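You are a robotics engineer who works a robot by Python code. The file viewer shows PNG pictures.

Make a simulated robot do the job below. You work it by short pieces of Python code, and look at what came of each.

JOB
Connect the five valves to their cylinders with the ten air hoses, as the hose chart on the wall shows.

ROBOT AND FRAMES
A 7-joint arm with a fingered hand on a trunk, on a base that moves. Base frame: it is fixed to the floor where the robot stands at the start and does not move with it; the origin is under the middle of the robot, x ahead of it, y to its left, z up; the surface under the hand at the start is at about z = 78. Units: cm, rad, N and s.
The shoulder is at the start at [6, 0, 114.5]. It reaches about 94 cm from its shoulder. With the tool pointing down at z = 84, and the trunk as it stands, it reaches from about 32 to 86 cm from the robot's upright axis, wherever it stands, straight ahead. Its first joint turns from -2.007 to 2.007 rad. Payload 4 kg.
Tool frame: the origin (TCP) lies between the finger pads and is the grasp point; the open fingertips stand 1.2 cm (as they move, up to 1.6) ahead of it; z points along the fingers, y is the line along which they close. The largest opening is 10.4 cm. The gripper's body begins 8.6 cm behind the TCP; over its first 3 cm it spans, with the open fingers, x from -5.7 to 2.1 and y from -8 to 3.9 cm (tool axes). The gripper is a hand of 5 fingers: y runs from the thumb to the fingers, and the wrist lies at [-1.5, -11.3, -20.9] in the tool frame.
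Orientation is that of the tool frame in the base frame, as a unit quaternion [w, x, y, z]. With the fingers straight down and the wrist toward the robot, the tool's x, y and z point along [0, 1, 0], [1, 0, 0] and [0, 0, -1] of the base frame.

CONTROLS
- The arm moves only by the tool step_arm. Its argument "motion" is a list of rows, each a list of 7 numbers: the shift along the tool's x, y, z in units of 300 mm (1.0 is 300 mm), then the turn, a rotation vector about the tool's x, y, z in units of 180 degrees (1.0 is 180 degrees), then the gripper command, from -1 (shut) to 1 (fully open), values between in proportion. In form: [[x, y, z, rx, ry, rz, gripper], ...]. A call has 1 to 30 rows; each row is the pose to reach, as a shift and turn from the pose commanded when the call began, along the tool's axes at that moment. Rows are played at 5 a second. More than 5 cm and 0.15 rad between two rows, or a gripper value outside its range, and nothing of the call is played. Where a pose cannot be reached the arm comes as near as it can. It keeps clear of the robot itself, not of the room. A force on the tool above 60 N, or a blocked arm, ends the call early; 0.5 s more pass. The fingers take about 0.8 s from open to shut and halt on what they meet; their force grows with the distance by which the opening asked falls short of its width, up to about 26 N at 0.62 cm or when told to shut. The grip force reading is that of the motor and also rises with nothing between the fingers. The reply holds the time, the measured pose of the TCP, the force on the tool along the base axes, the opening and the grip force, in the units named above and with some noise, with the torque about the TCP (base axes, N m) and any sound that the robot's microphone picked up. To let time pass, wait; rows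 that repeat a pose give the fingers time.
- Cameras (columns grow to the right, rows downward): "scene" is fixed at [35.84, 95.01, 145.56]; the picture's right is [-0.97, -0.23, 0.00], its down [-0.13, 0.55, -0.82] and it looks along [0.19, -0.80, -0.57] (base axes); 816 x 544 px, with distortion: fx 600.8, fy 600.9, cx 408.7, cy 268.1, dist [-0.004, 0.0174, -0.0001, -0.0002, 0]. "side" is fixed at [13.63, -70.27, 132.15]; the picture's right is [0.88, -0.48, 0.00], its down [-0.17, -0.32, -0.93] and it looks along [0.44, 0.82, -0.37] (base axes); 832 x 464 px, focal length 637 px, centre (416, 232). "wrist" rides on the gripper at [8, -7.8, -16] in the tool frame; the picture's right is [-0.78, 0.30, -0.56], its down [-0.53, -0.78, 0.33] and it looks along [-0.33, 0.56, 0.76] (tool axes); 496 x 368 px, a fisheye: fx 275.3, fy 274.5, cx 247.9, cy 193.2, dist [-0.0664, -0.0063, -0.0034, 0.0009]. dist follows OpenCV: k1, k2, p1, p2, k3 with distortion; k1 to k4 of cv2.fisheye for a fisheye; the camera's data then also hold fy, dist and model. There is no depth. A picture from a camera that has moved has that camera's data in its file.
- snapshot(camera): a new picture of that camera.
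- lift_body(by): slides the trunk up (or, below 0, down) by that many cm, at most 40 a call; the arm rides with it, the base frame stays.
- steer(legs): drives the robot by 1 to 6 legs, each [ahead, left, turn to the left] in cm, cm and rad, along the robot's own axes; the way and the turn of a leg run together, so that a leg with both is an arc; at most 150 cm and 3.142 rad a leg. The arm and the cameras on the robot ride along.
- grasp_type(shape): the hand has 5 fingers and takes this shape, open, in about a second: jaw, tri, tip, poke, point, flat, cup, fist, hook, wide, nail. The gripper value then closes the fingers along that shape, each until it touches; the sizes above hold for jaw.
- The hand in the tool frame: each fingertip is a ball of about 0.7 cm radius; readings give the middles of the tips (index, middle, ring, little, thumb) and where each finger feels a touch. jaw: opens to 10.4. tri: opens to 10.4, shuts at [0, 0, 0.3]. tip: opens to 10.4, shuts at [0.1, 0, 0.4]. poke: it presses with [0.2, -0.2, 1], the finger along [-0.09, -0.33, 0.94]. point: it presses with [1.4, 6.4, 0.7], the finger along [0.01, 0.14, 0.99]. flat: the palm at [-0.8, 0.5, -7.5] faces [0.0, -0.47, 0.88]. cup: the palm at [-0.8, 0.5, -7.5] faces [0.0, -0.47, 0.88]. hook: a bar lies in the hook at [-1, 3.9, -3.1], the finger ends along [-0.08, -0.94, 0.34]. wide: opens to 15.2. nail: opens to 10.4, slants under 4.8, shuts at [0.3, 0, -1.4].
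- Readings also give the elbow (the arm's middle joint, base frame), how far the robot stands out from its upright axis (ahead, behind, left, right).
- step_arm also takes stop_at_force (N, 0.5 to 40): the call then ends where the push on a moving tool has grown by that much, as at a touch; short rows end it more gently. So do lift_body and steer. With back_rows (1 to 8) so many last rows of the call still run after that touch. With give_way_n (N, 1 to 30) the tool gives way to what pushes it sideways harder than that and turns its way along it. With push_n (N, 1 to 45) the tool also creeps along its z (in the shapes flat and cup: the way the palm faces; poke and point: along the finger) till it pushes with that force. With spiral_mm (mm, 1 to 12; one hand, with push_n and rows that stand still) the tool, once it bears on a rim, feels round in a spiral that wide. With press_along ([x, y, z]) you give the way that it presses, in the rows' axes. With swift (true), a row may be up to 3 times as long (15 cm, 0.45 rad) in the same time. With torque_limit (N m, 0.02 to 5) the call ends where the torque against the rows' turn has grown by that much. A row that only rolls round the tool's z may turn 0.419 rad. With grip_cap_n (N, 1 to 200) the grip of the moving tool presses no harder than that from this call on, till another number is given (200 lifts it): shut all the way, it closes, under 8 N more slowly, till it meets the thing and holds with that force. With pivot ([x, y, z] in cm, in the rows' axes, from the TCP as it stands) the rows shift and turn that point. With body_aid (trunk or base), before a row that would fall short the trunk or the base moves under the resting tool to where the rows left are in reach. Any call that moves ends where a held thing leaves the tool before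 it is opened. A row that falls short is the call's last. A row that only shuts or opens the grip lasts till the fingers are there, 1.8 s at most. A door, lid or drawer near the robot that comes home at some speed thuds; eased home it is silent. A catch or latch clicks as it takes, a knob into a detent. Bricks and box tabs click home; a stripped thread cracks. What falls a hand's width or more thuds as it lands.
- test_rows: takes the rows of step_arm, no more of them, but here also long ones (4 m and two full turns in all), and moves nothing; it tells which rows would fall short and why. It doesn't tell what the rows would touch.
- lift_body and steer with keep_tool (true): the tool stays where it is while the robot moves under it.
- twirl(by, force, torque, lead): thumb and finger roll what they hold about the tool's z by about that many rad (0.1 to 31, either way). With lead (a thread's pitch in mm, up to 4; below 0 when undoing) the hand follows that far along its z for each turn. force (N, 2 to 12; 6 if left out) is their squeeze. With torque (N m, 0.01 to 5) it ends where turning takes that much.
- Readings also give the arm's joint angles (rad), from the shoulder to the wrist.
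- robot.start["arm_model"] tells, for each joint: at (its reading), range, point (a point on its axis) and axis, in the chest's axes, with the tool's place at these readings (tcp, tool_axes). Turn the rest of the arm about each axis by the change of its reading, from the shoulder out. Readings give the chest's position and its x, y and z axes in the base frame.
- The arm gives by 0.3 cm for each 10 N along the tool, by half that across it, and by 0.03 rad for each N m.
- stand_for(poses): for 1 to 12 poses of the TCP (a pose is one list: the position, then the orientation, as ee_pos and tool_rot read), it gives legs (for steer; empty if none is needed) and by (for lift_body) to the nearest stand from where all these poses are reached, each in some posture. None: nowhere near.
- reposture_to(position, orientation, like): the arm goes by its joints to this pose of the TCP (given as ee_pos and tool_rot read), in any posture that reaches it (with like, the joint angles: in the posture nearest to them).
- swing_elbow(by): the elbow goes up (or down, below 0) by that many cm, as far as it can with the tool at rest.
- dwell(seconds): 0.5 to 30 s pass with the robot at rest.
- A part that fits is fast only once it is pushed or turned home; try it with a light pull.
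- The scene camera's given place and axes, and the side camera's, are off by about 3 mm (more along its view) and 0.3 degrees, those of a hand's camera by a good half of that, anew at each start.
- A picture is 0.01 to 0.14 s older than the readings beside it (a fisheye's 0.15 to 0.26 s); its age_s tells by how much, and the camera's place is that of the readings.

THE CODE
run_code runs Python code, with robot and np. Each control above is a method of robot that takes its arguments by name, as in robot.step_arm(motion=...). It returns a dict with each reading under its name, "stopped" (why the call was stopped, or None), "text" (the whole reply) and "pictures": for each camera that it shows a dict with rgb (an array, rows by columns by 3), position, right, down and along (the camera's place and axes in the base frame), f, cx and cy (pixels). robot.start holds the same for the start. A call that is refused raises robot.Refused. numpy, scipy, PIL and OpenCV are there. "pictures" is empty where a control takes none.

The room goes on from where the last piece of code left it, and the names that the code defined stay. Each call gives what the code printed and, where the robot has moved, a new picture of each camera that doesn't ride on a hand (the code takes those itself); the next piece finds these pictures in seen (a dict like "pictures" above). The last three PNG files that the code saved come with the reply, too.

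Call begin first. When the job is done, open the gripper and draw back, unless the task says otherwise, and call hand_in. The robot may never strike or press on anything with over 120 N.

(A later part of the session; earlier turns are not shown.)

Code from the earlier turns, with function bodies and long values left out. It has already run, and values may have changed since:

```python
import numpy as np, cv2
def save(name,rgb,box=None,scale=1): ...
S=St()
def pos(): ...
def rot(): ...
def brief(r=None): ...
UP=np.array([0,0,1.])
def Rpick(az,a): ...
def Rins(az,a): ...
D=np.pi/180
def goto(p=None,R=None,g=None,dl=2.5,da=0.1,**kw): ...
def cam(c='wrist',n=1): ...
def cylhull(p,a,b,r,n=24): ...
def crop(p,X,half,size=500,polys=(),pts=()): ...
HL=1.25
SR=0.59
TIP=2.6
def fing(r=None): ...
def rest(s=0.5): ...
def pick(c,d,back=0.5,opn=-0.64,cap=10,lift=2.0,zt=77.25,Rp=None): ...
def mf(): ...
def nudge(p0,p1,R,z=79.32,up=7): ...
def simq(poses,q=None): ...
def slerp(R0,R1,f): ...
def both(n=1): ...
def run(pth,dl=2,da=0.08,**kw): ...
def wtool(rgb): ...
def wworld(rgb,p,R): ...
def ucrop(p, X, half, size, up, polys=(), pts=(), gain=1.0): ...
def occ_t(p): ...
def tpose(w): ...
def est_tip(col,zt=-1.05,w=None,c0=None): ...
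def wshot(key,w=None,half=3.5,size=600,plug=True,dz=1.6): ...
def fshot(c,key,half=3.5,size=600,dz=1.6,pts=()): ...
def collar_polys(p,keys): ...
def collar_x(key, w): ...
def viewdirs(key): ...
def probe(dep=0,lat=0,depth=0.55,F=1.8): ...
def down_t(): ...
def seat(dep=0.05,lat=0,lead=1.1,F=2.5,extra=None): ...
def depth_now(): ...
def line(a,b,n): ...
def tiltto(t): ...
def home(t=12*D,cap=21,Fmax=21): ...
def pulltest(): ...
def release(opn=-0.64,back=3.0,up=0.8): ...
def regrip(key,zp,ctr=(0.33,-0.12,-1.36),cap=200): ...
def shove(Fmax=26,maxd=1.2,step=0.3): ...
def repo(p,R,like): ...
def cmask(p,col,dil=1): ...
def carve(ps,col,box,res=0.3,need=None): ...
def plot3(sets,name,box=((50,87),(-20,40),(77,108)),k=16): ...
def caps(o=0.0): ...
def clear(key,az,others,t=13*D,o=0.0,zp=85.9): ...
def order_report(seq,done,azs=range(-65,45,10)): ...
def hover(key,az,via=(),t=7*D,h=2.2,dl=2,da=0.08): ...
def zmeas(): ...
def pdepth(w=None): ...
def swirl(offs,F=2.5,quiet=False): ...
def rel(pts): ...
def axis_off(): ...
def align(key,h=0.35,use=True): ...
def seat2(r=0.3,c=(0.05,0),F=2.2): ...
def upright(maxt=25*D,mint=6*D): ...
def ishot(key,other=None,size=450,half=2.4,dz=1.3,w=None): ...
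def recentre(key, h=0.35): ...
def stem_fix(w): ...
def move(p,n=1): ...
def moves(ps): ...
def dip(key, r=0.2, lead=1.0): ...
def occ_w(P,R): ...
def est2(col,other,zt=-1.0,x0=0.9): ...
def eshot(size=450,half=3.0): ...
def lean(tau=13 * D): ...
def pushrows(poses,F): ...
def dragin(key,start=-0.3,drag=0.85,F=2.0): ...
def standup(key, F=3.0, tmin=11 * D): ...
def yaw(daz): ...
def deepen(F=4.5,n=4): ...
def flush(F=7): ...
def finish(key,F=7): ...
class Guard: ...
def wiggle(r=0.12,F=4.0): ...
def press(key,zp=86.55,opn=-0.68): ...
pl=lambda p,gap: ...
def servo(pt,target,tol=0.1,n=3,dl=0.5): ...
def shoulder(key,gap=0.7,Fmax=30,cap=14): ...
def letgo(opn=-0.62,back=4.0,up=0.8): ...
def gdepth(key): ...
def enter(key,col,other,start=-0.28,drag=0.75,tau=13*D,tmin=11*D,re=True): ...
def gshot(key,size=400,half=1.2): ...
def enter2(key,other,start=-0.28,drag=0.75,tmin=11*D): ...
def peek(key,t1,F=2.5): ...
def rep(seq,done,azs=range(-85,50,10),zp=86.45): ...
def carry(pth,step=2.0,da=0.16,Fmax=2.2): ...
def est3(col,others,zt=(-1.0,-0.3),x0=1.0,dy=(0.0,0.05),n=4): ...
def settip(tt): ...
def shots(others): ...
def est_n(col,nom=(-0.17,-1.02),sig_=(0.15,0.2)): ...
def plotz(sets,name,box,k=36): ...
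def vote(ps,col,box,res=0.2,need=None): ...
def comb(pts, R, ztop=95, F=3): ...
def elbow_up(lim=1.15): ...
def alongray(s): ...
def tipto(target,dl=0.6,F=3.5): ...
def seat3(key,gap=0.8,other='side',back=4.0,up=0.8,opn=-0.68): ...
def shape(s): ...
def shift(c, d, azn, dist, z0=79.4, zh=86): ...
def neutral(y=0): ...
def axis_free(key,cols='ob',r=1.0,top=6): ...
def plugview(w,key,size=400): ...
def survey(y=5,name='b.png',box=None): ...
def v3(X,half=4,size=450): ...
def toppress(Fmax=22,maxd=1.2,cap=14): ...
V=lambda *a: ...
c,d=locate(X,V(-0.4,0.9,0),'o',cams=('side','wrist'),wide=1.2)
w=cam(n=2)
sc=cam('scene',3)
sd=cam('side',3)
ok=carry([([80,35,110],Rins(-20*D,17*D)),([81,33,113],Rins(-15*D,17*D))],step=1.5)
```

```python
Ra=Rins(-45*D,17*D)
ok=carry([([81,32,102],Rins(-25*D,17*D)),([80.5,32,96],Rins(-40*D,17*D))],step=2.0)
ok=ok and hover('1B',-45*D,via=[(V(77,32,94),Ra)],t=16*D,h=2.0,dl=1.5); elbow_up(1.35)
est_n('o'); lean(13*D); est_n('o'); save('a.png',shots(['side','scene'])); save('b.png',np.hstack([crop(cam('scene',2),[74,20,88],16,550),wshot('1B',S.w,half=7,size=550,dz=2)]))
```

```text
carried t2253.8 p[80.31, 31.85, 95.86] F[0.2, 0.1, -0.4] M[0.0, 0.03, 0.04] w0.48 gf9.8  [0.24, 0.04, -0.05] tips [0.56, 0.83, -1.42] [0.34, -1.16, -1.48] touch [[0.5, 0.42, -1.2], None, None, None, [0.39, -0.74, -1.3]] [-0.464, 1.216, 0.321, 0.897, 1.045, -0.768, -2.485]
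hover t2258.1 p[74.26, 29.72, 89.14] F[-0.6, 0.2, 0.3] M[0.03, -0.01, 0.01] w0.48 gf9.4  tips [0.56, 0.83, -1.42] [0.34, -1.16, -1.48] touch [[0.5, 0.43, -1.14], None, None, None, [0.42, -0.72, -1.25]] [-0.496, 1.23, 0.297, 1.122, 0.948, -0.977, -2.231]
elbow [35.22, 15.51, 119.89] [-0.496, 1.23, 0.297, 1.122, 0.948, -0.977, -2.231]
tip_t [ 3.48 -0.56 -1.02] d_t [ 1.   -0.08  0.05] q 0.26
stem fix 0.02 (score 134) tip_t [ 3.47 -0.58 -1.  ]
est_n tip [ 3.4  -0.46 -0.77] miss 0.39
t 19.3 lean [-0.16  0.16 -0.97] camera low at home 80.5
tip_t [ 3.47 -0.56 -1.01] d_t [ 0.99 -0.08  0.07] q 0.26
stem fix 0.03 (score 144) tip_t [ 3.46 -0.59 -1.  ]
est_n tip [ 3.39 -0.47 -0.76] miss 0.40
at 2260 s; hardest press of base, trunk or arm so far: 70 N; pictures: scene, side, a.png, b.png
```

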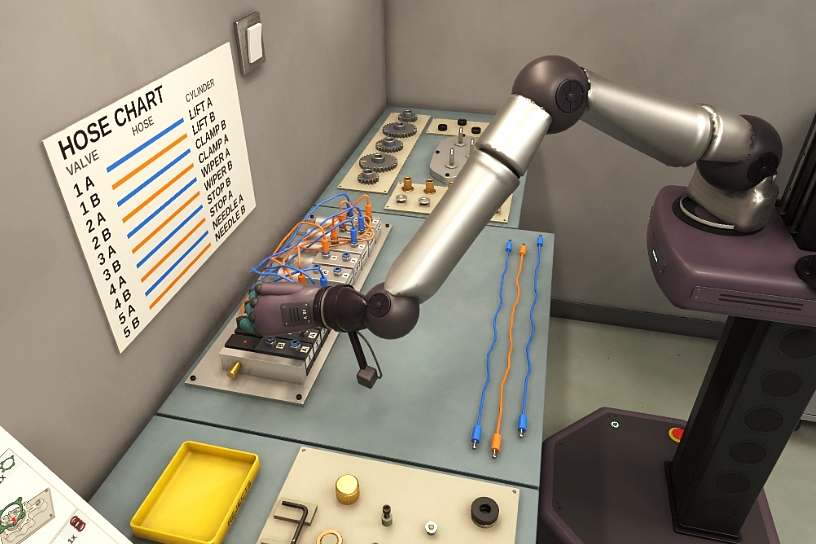

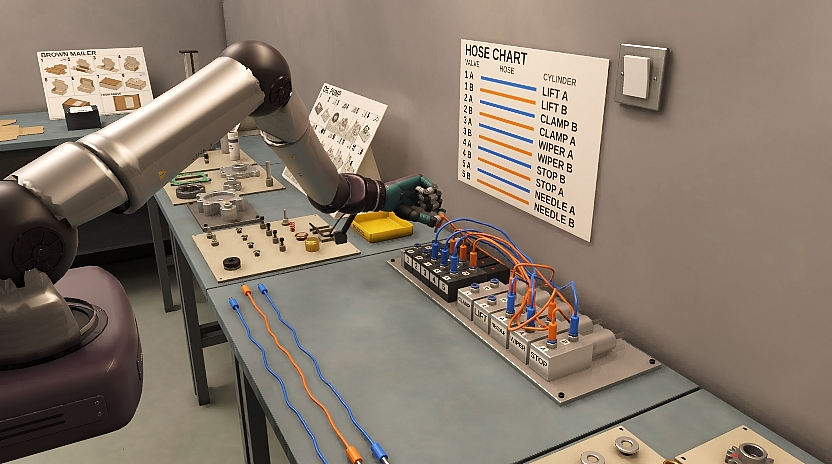

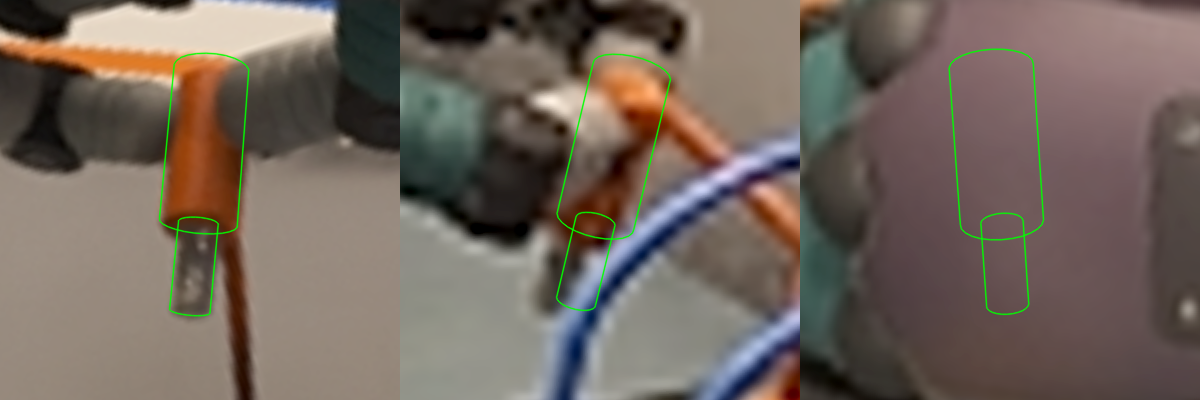

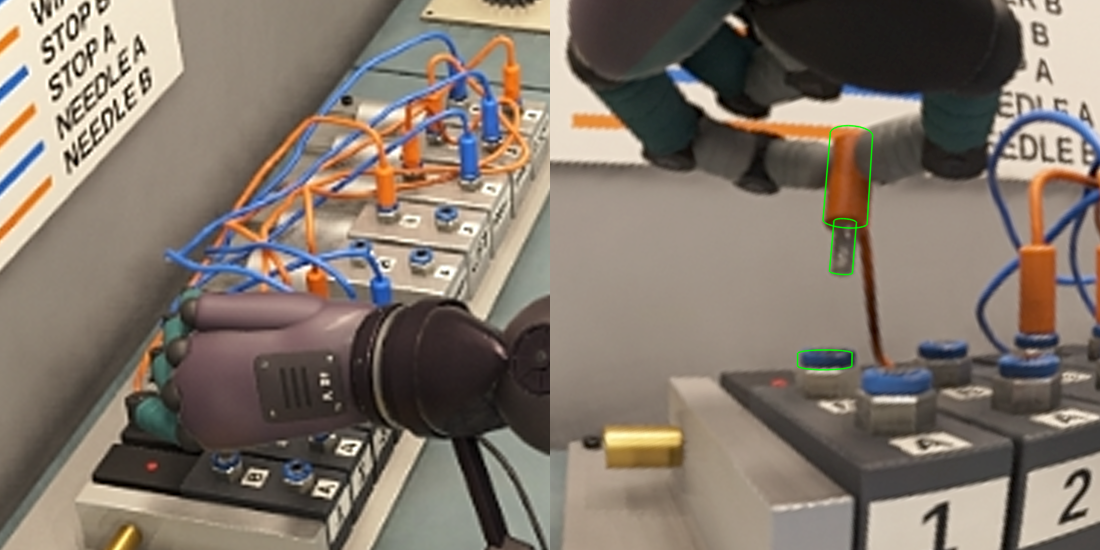

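```python
def rootshot(half=4,size=450):
    X=pos()+rot()@V(-0.8,-0.15,-1.1); return np.hstack([ucrop(cam(k,2),X,half,size,UP)[0] for k in ('wrist','side','scene')])
ok=carry([([75,33,96],Rins(-50*D,20*D))],step=2.0); a=rootshot()
ok=ok and carry([([75,37,99],Rins(-75*D,60*D)),([75,39,99],Rins(-85*D,85*D))],step=2.0); b=rootshot()
save('a.png',np.vstack([a,b]))
```

```text
carried t2263.8 p[75.14, 32.89, 95.87] F[-0.2, 0.0, 0.8] M[-0.01, -0.02, -0.02] w0.48 gf9.9  [-0.15, -0.11, -0.14] tips [0.56, 0.83, -1.42] [0.34, -1.16, -1.48] touch [[0.46, 0.41, -1.22], None, None, None, [0.37, -0.68, -1.3]] [-0.525, 1.196, 0.389, 0.927, 1.194, -1.005, -2.515]
REFUSED would fall short: row 1, 2 (row 1: joint 4 at its end (1 is at the shoulder); short by 0.5 cm and 0.07 rad; another posture of the arm reaches the last pose; with body_aid the robot looks for a place
at 2264 s; hardest press of base, trunk or arm so far: 70 N; pictures: scene, side, a.png
```

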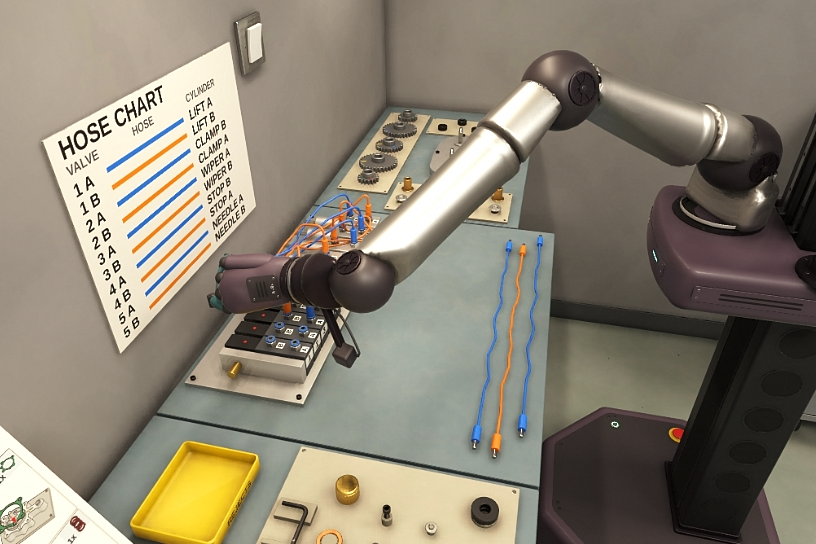

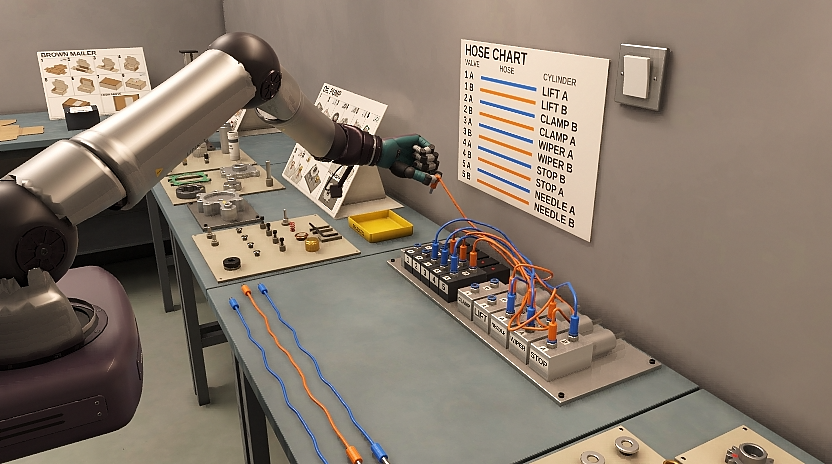

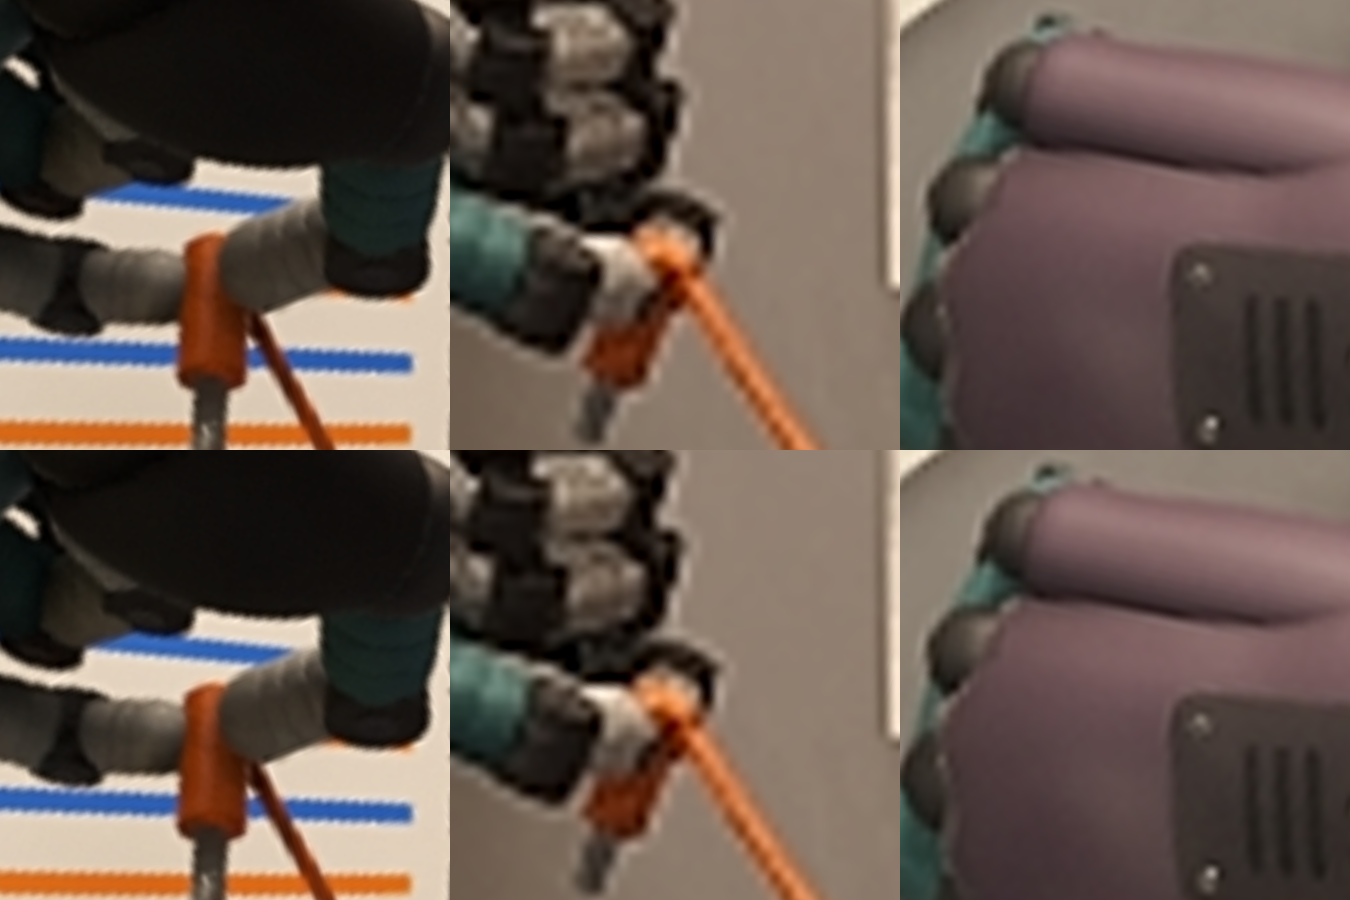

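```python
ims=[]
for az in (-10,30,60):
    ok=carry([([74,33,97 if az<50 else 99],Rins(az*D,(20 if az<50 else 25)*D))],step=2.0)
    if not ok: break
    ims.append(rootshot(5,400))
save('a.png',np.vstack(ims))
```

```text
carried t2269.1 p[73.99, 32.99, 96.91] F[0.6, 1.0, -1.0] M[0.01, 0.01, 0.0] w0.47 gf9.8  [0.33, -0.31, 0.12] tips [0.56, 0.83, -1.42] [0.34, -1.16, -1.48] touch [[0.38, 0.36, -1.25], None, None, None, [0.32, -0.74, -1.26]] [-0.166, 0.986, 0.513, 1.412, 0.173, -0.503, -1.92]
carried t2274.6 p[74.01, 33.06, 96.97] F[0.7, 1.2, -0.1] M[-0.02, 0.0, 0.01] w0.46 gf9.5  [-0.11, 0.29, -0.13] tips [0.56, 0.83, -1.42] [0.34, -1.16, -1.48] touch [[0.48, 0.44, -1.25], None, None, None, [0.44, -0.67, -1.34]] [0.342, 1.7, 1.698, 1.157, -0.885, 0.52, -2.251]
carried t2279.0 p[74.16, 33.01, 99.07] F[-0.2, 0.3, 0.1] M[0.02, -0.01, 0.02] w0.46 gf10.2  [0.32, 0.25, -0.57] tips [0.56, 0.83, -1.42] [0.34, -1.16, -1.48] touch [[0.34, 0.44, -1.19], None, None, None, [0.4, -0.77, -1.29]] [-0.072, 1.581, 1.885, 0.195, -0.653, 1.51, -2.791]
at 2279 s; hardest press of base, trunk or arm so far: 70 N; pictures: scene, side, a.png
```

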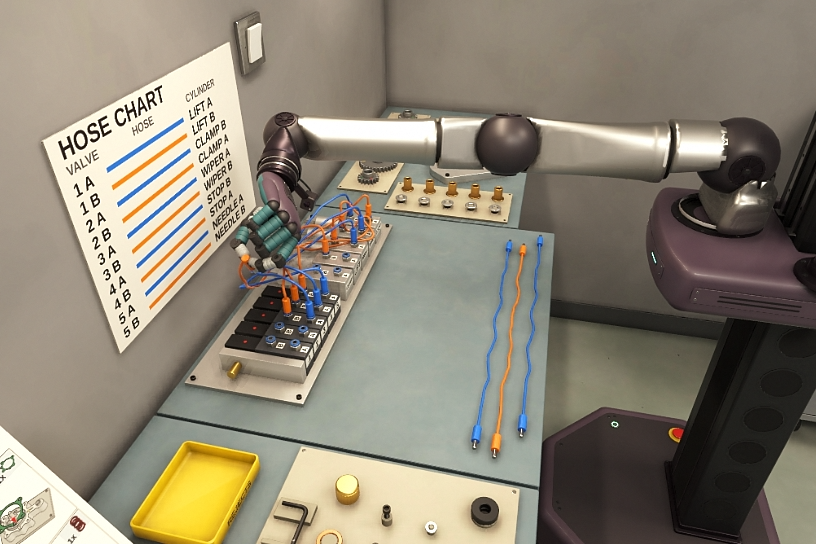

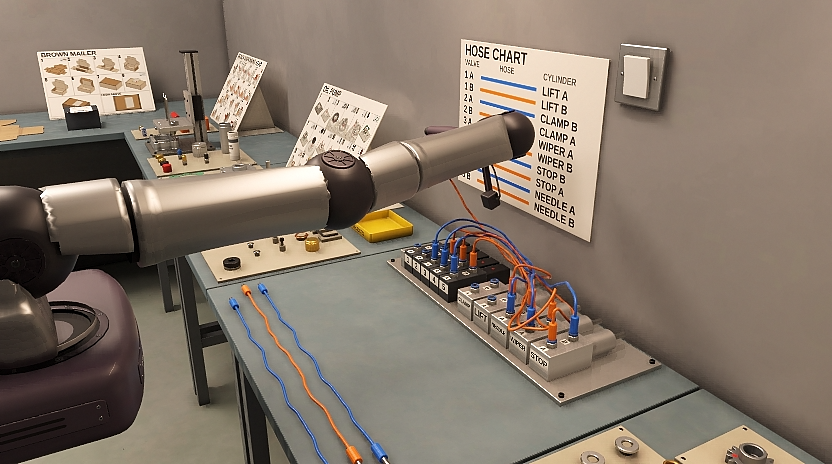

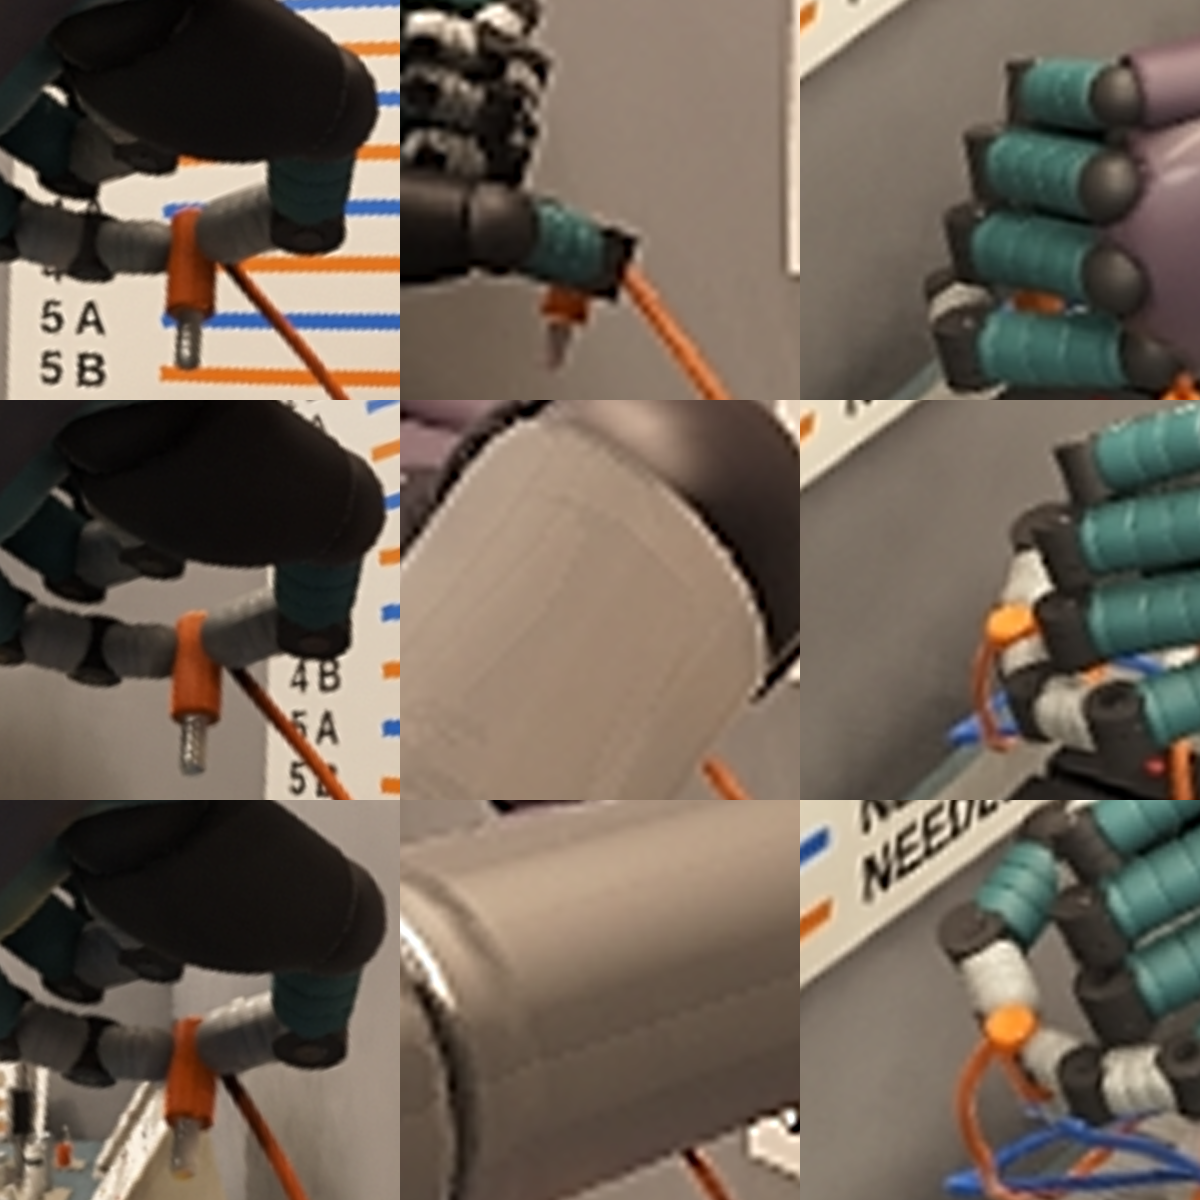

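```python
ok=carry([([72,33,105],Rins(45*D,25*D)),([72,33,105],Rins(0*D,20*D))],step=2.0); elbow_up(0.9)
ok=ok and carry([([70,33,103],Rins(-40*D,30*D)),([68,35,102],Rins(-65*D,65*D)),([67,37,102],Rpick(108*D,0))],step=2.0); elbow_up()
save('a.png',rootshot(5,500))
```

```text
carried t2288.7 p[72.05, 32.95, 104.87] F[0.0, -0.8, -1.0] M[-0.01, 0.03, -0.02] w0.47 gf9.5  [0.71, -0.24, -0.36] tips [0.56, 0.83, -1.42] [0.34, -1.16, -1.48] touch [[0.45, 0.34, -1.13], None, None, None, [0.41, -0.71, -1.14]] [-0.117, 0.766, 0.471, 1.475, -0.354, -0.305, -1.375]
elbow [30.09, 2.73, 132.97] [-0.117, 0.766, 0.471, 1.475, -0.354, -0.305, -1.375]
carried t2301.8 p[67.12, 36.98, 101.91] F[0.4, -0.5, -0.3] M[-0.02, -0.01, 0.03] w0.31 gf10.1  [0.37, -0.11, -0.42] tips [0.5, 0.75, -1.21] [0.16, -1.24, -1.56] touch [[0.51, 0.46, -1.06], None, None, None, [0.36, -0.73, -0.97]] [-1.058, 1.19, -1.391, 0.981, 1.318, 1.011, -0.262]
elbow [26.36, 16.41, 131.14] [-0.688, 0.84, -0.269, 0.977, 0.077, 0.71, 0.215]
at 2304 s; hardest press of base, trunk or arm so far: 70 N; pictures: scene, side, a.png
```

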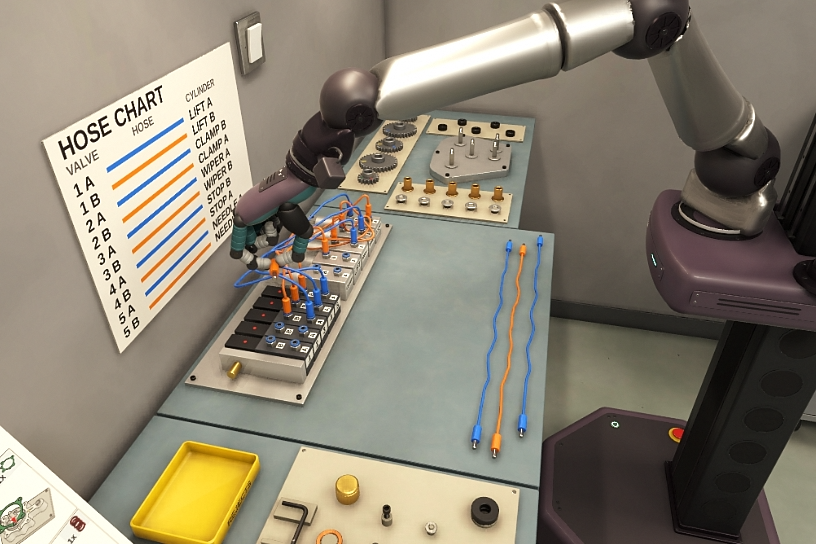

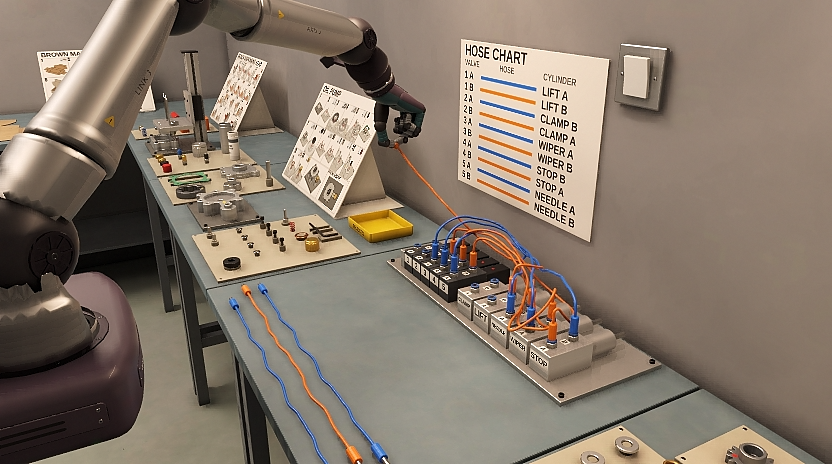

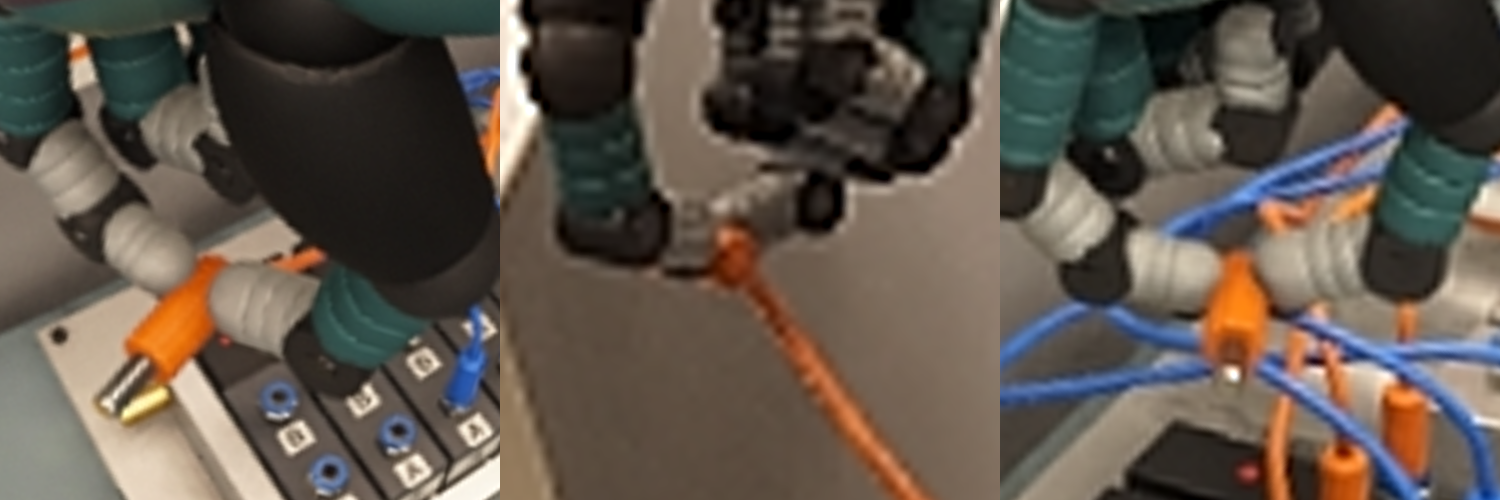

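```python
for i in range(3): rest(); print(brief(),fing(),mf())
est_tip('o',zt=-1.02); 
w=S.w; P_,R_=tpose(w); ww=wworld(w['rgb'],P_,R_); cc,dd=P_+R_@S.ih[0],R_@S.ih[1]
save('a.png',np.hstack([ucrop(p,cc,3,450,UP,[cylhull(p,cc-HL*dd,cc+HL*dd,SR),cylhull(p,cc+HL*dd,cc+TIP*dd,0.3)])[0] for p in (ww,cam('side',3),cam('scene',3))]))
save('b.png',np.hstack([crop(cam('side',2),[74,22,92],15,600),ucrop(w,[76,22,88],12,600,UP)[0]]))
```

```text
t2305.0 p[67.07, 36.97, 101.94] F[0.5, 0.2, -0.3] M[0.01, -0.01, -0.01] w0.31 gf9.8  tips [0.5, 0.75, -1.21] [0.16, -1.24, -1.56] touch [[0.57, 0.44, -1.12], None, None, None, [0.39, -0.69, -1.02]] [-0.21, -0.24, -0.69]
t2305.5 p[67.07, 36.97, 101.94] F[0.4, 0.0, -1.3] M[0.03, 0.01, 0.0] w0.31 gf9.8  tips [0.5, 0.75, -1.21] [0.16, -1.24, -1.56] touch [[0.49, 0.43, -1.11], None, None, None, [0.38, -0.71, -1.08]] [0.13, -0.24, -0.53]
t2306.0 p[67.07, 36.97, 101.94] F[0.1, 0.7, 0.2] M[-0.04, 0.02, -0.03] w0.31 gf10.5  tips [0.5, 0.75, -1.21] [0.16, -1.24, -1.56] touch [[0.5, 0.45, -1.12], None, None, None, [0.43, -0.67, -0.99]] [0.26, 0.2, -0.17]
tip_t [ 3.71 -0.59 -1.02] d_t [ 1.   -0.07 -0.01] q 0.13
at 2306 s; hardest press of base, trunk or arm so far: 70 N; pictures: scene, side, a.png, b.png
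```

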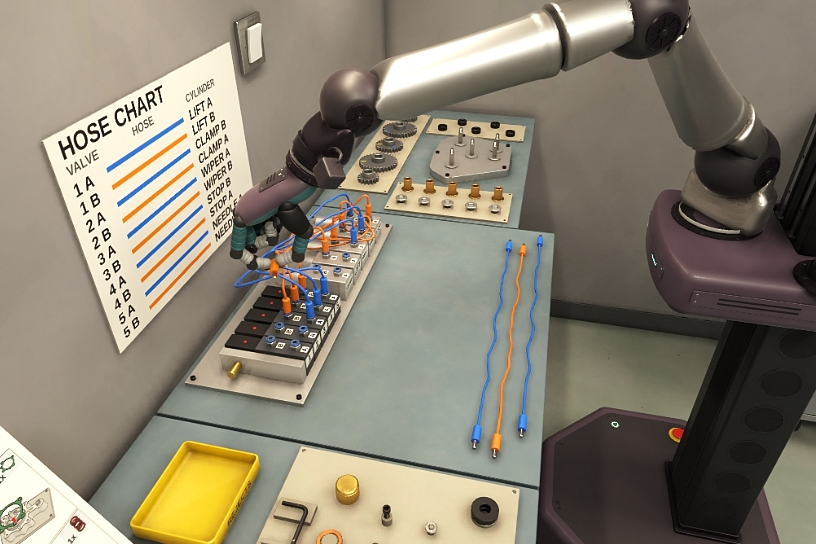

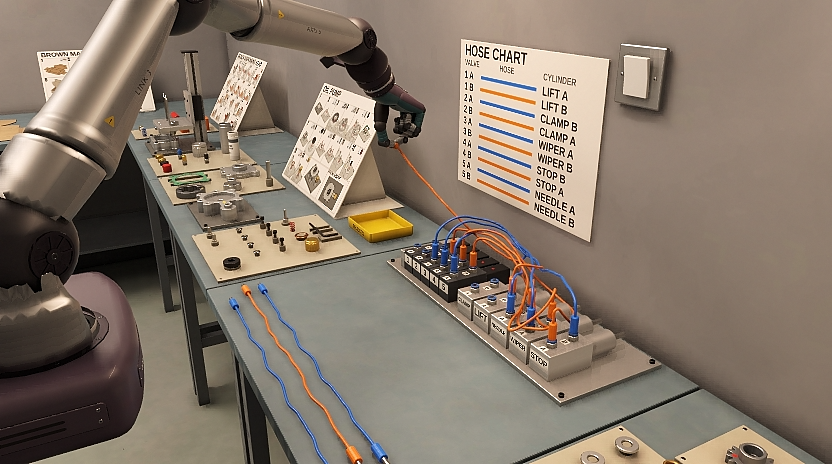

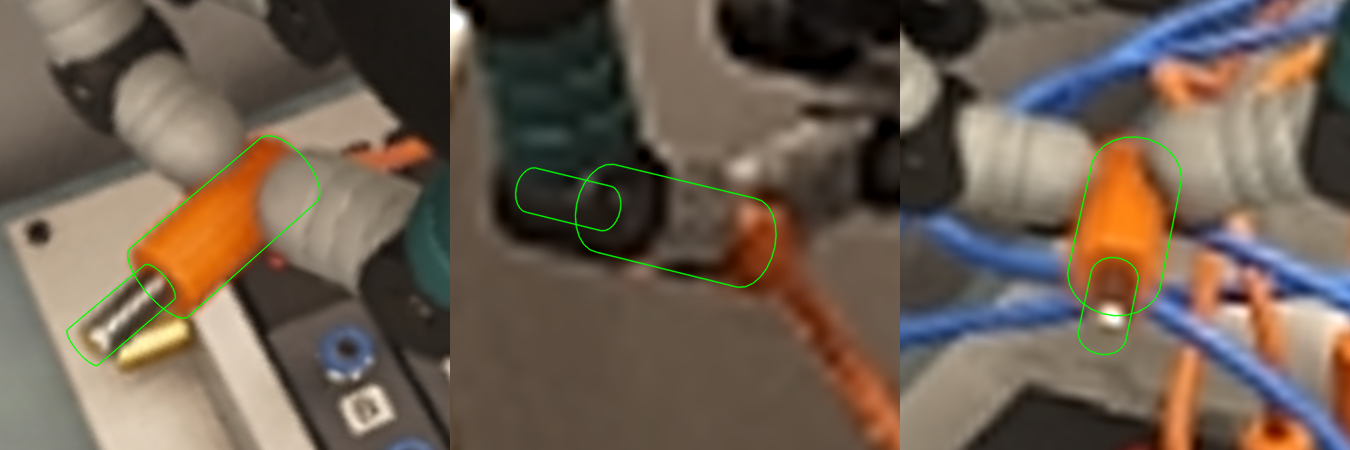

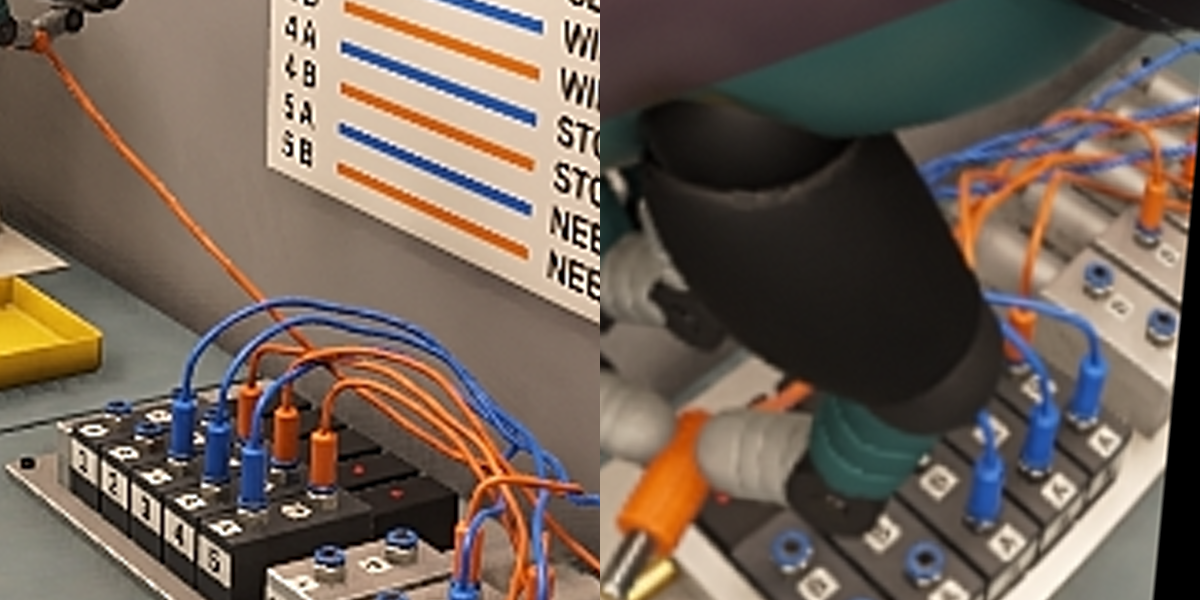

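```python
ok=carry([([69,34,100],Rins(-62*D,62*D)),([72,32,97],Rins(-45*D,28*D)),([73,31.5,94],Ra)],step=2.0); elbow_up(1.2)
ok=ok and hover('1B',-45*D,t=17*D,h=2.0,dl=1.5); elbow_up(1.35)
est_n('o'); lean(13*D); est_n('o'); save('a.png',shots(['side'])); save('b.png',np.hstack([crop(cam('scene',2),[74,20,88],16,550),wshot('1B',S.w,half=7,size=550,dz=2)]))
```

```text
carried t2317.3 p[72.98, 31.49, 93.92] F[-0.9, 0.7, -0.1] M[-0.01, -0.01, -0.03] w0.36 gf10.0  [0.28, -0.04, -0.22] tips [0.47, 0.82, -1.34] [-0.01, -1.21, -1.52] touch [[-0.06, 0.39, -0.78], None, None, None, [-0.19, -0.72, -0.87]] [-1.22, 1.442, -1.171, 1.157, -0.564, 0.257, 0.525]
elbow [26.5, 24.11, 122.71] [-0.855, 1.117, -0.305, 1.157, -1.716, 0.698, 0.956]
hover t2323.2 p[74.37, 30.08, 89.24] F[-0.5, 0.7, 0.2] M[-0.01, -0.03, 0.01] w0.38 gf10.2  tips [0.47, 0.82, -1.34] [-0.01, -1.21, -1.52] touch [[-0.01, 0.39, -0.77], None, None, None, [-0.14, -0.66, -0.85]] [-0.827, 1.216, -0.326, 1.121, -1.775, 0.668, 1.059]
elbow [28.13, 24.34, 119.76] [-0.827, 1.216, -0.326, 1.121, -1.775, 0.668, 1.059]
tip_t [ 3.53 -0.78 -1.01] d_t [ 0.99 -0.06  0.09] q 0.26
stem fix 0.07 (score 144) tip_t [ 3.52 -0.86 -0.97]
est_n tip [ 3.41 -0.68 -0.6 ] miss 0.66
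t 22.2 lean [-0.15  0.16 -0.98] camera low at home 81.0
tip_t [ 3.64 -0.57 -1.01] d_t [1.   0.   0.06] q 0.24
stem fix 0.11 (score 112) tip_t [ 3.63 -0.69 -0.95]
est_n tip [ 3.55 -0.56 -0.68] miss 0.52
at 2325 s; hardest press of base, trunk or arm so far: 70 N; pictures: scene, side, a.png, b.png
```

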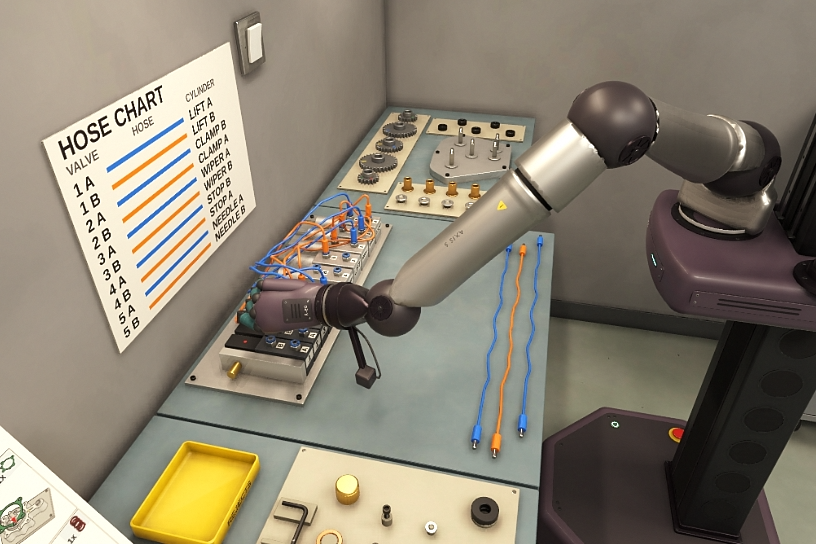

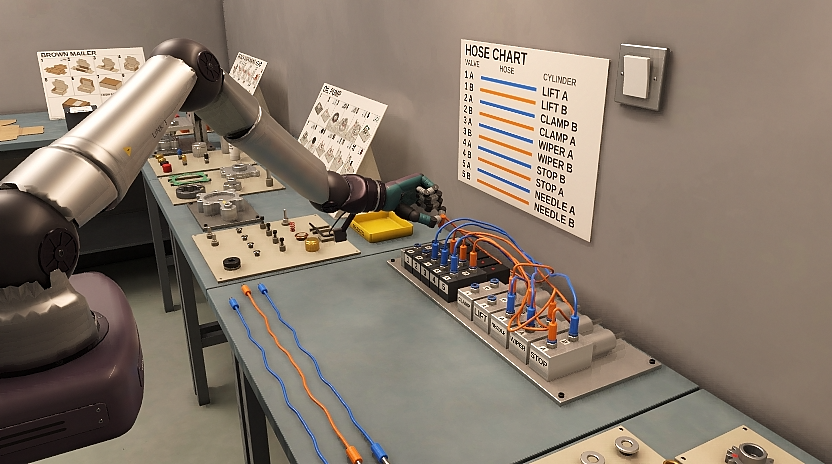

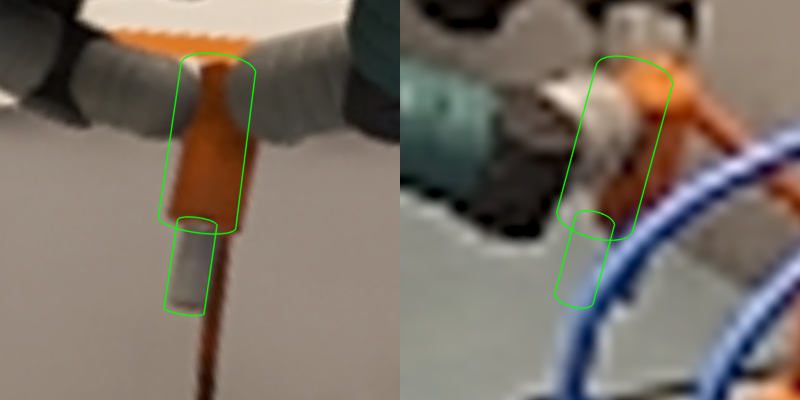

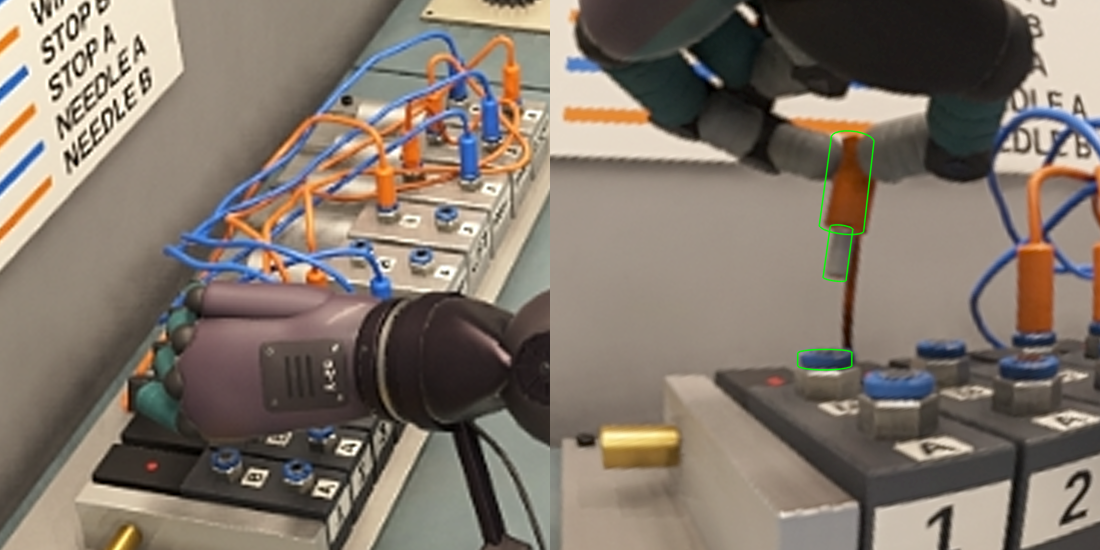

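```python
goto(S.p+[-1.0,0.5,1.5],dl=0.8); rest(); print(brief(),fing())
est_tip('o',zt=-0.3); stem_fix(S.w)
save('a.png',shots(['side']))
print(S.tt,S.ih)
```

```text
t2326.5 p[73.18, 30.02, 90.61] F[0.5, 0.2, 0.0] M[0.0, 0.0, 0.02] w0.35 gf9.2  tips [0.47, 0.82, -1.34] [0.11, -1.16, -1.53] touch [[0.07, 0.41, -0.92], None, None, None, [-0.11, -0.79, -0.88]]
tip_t [ 3.43 -0.32 -0.3 ] d_t [0.98 0.03 0.19] q 0.19
stem fix 0.04 (score 90) tip_t [ 3.43 -0.37 -0.28]
[ 3.43 -0.37 -0.28] (array([ 0.88, -0.4 , -0.78]), array([0.98, 0.01, 0.19]))
at 2327 s; hardest press of base, trunk or arm so far: 70 N; pictures: scene, side, a.png
```

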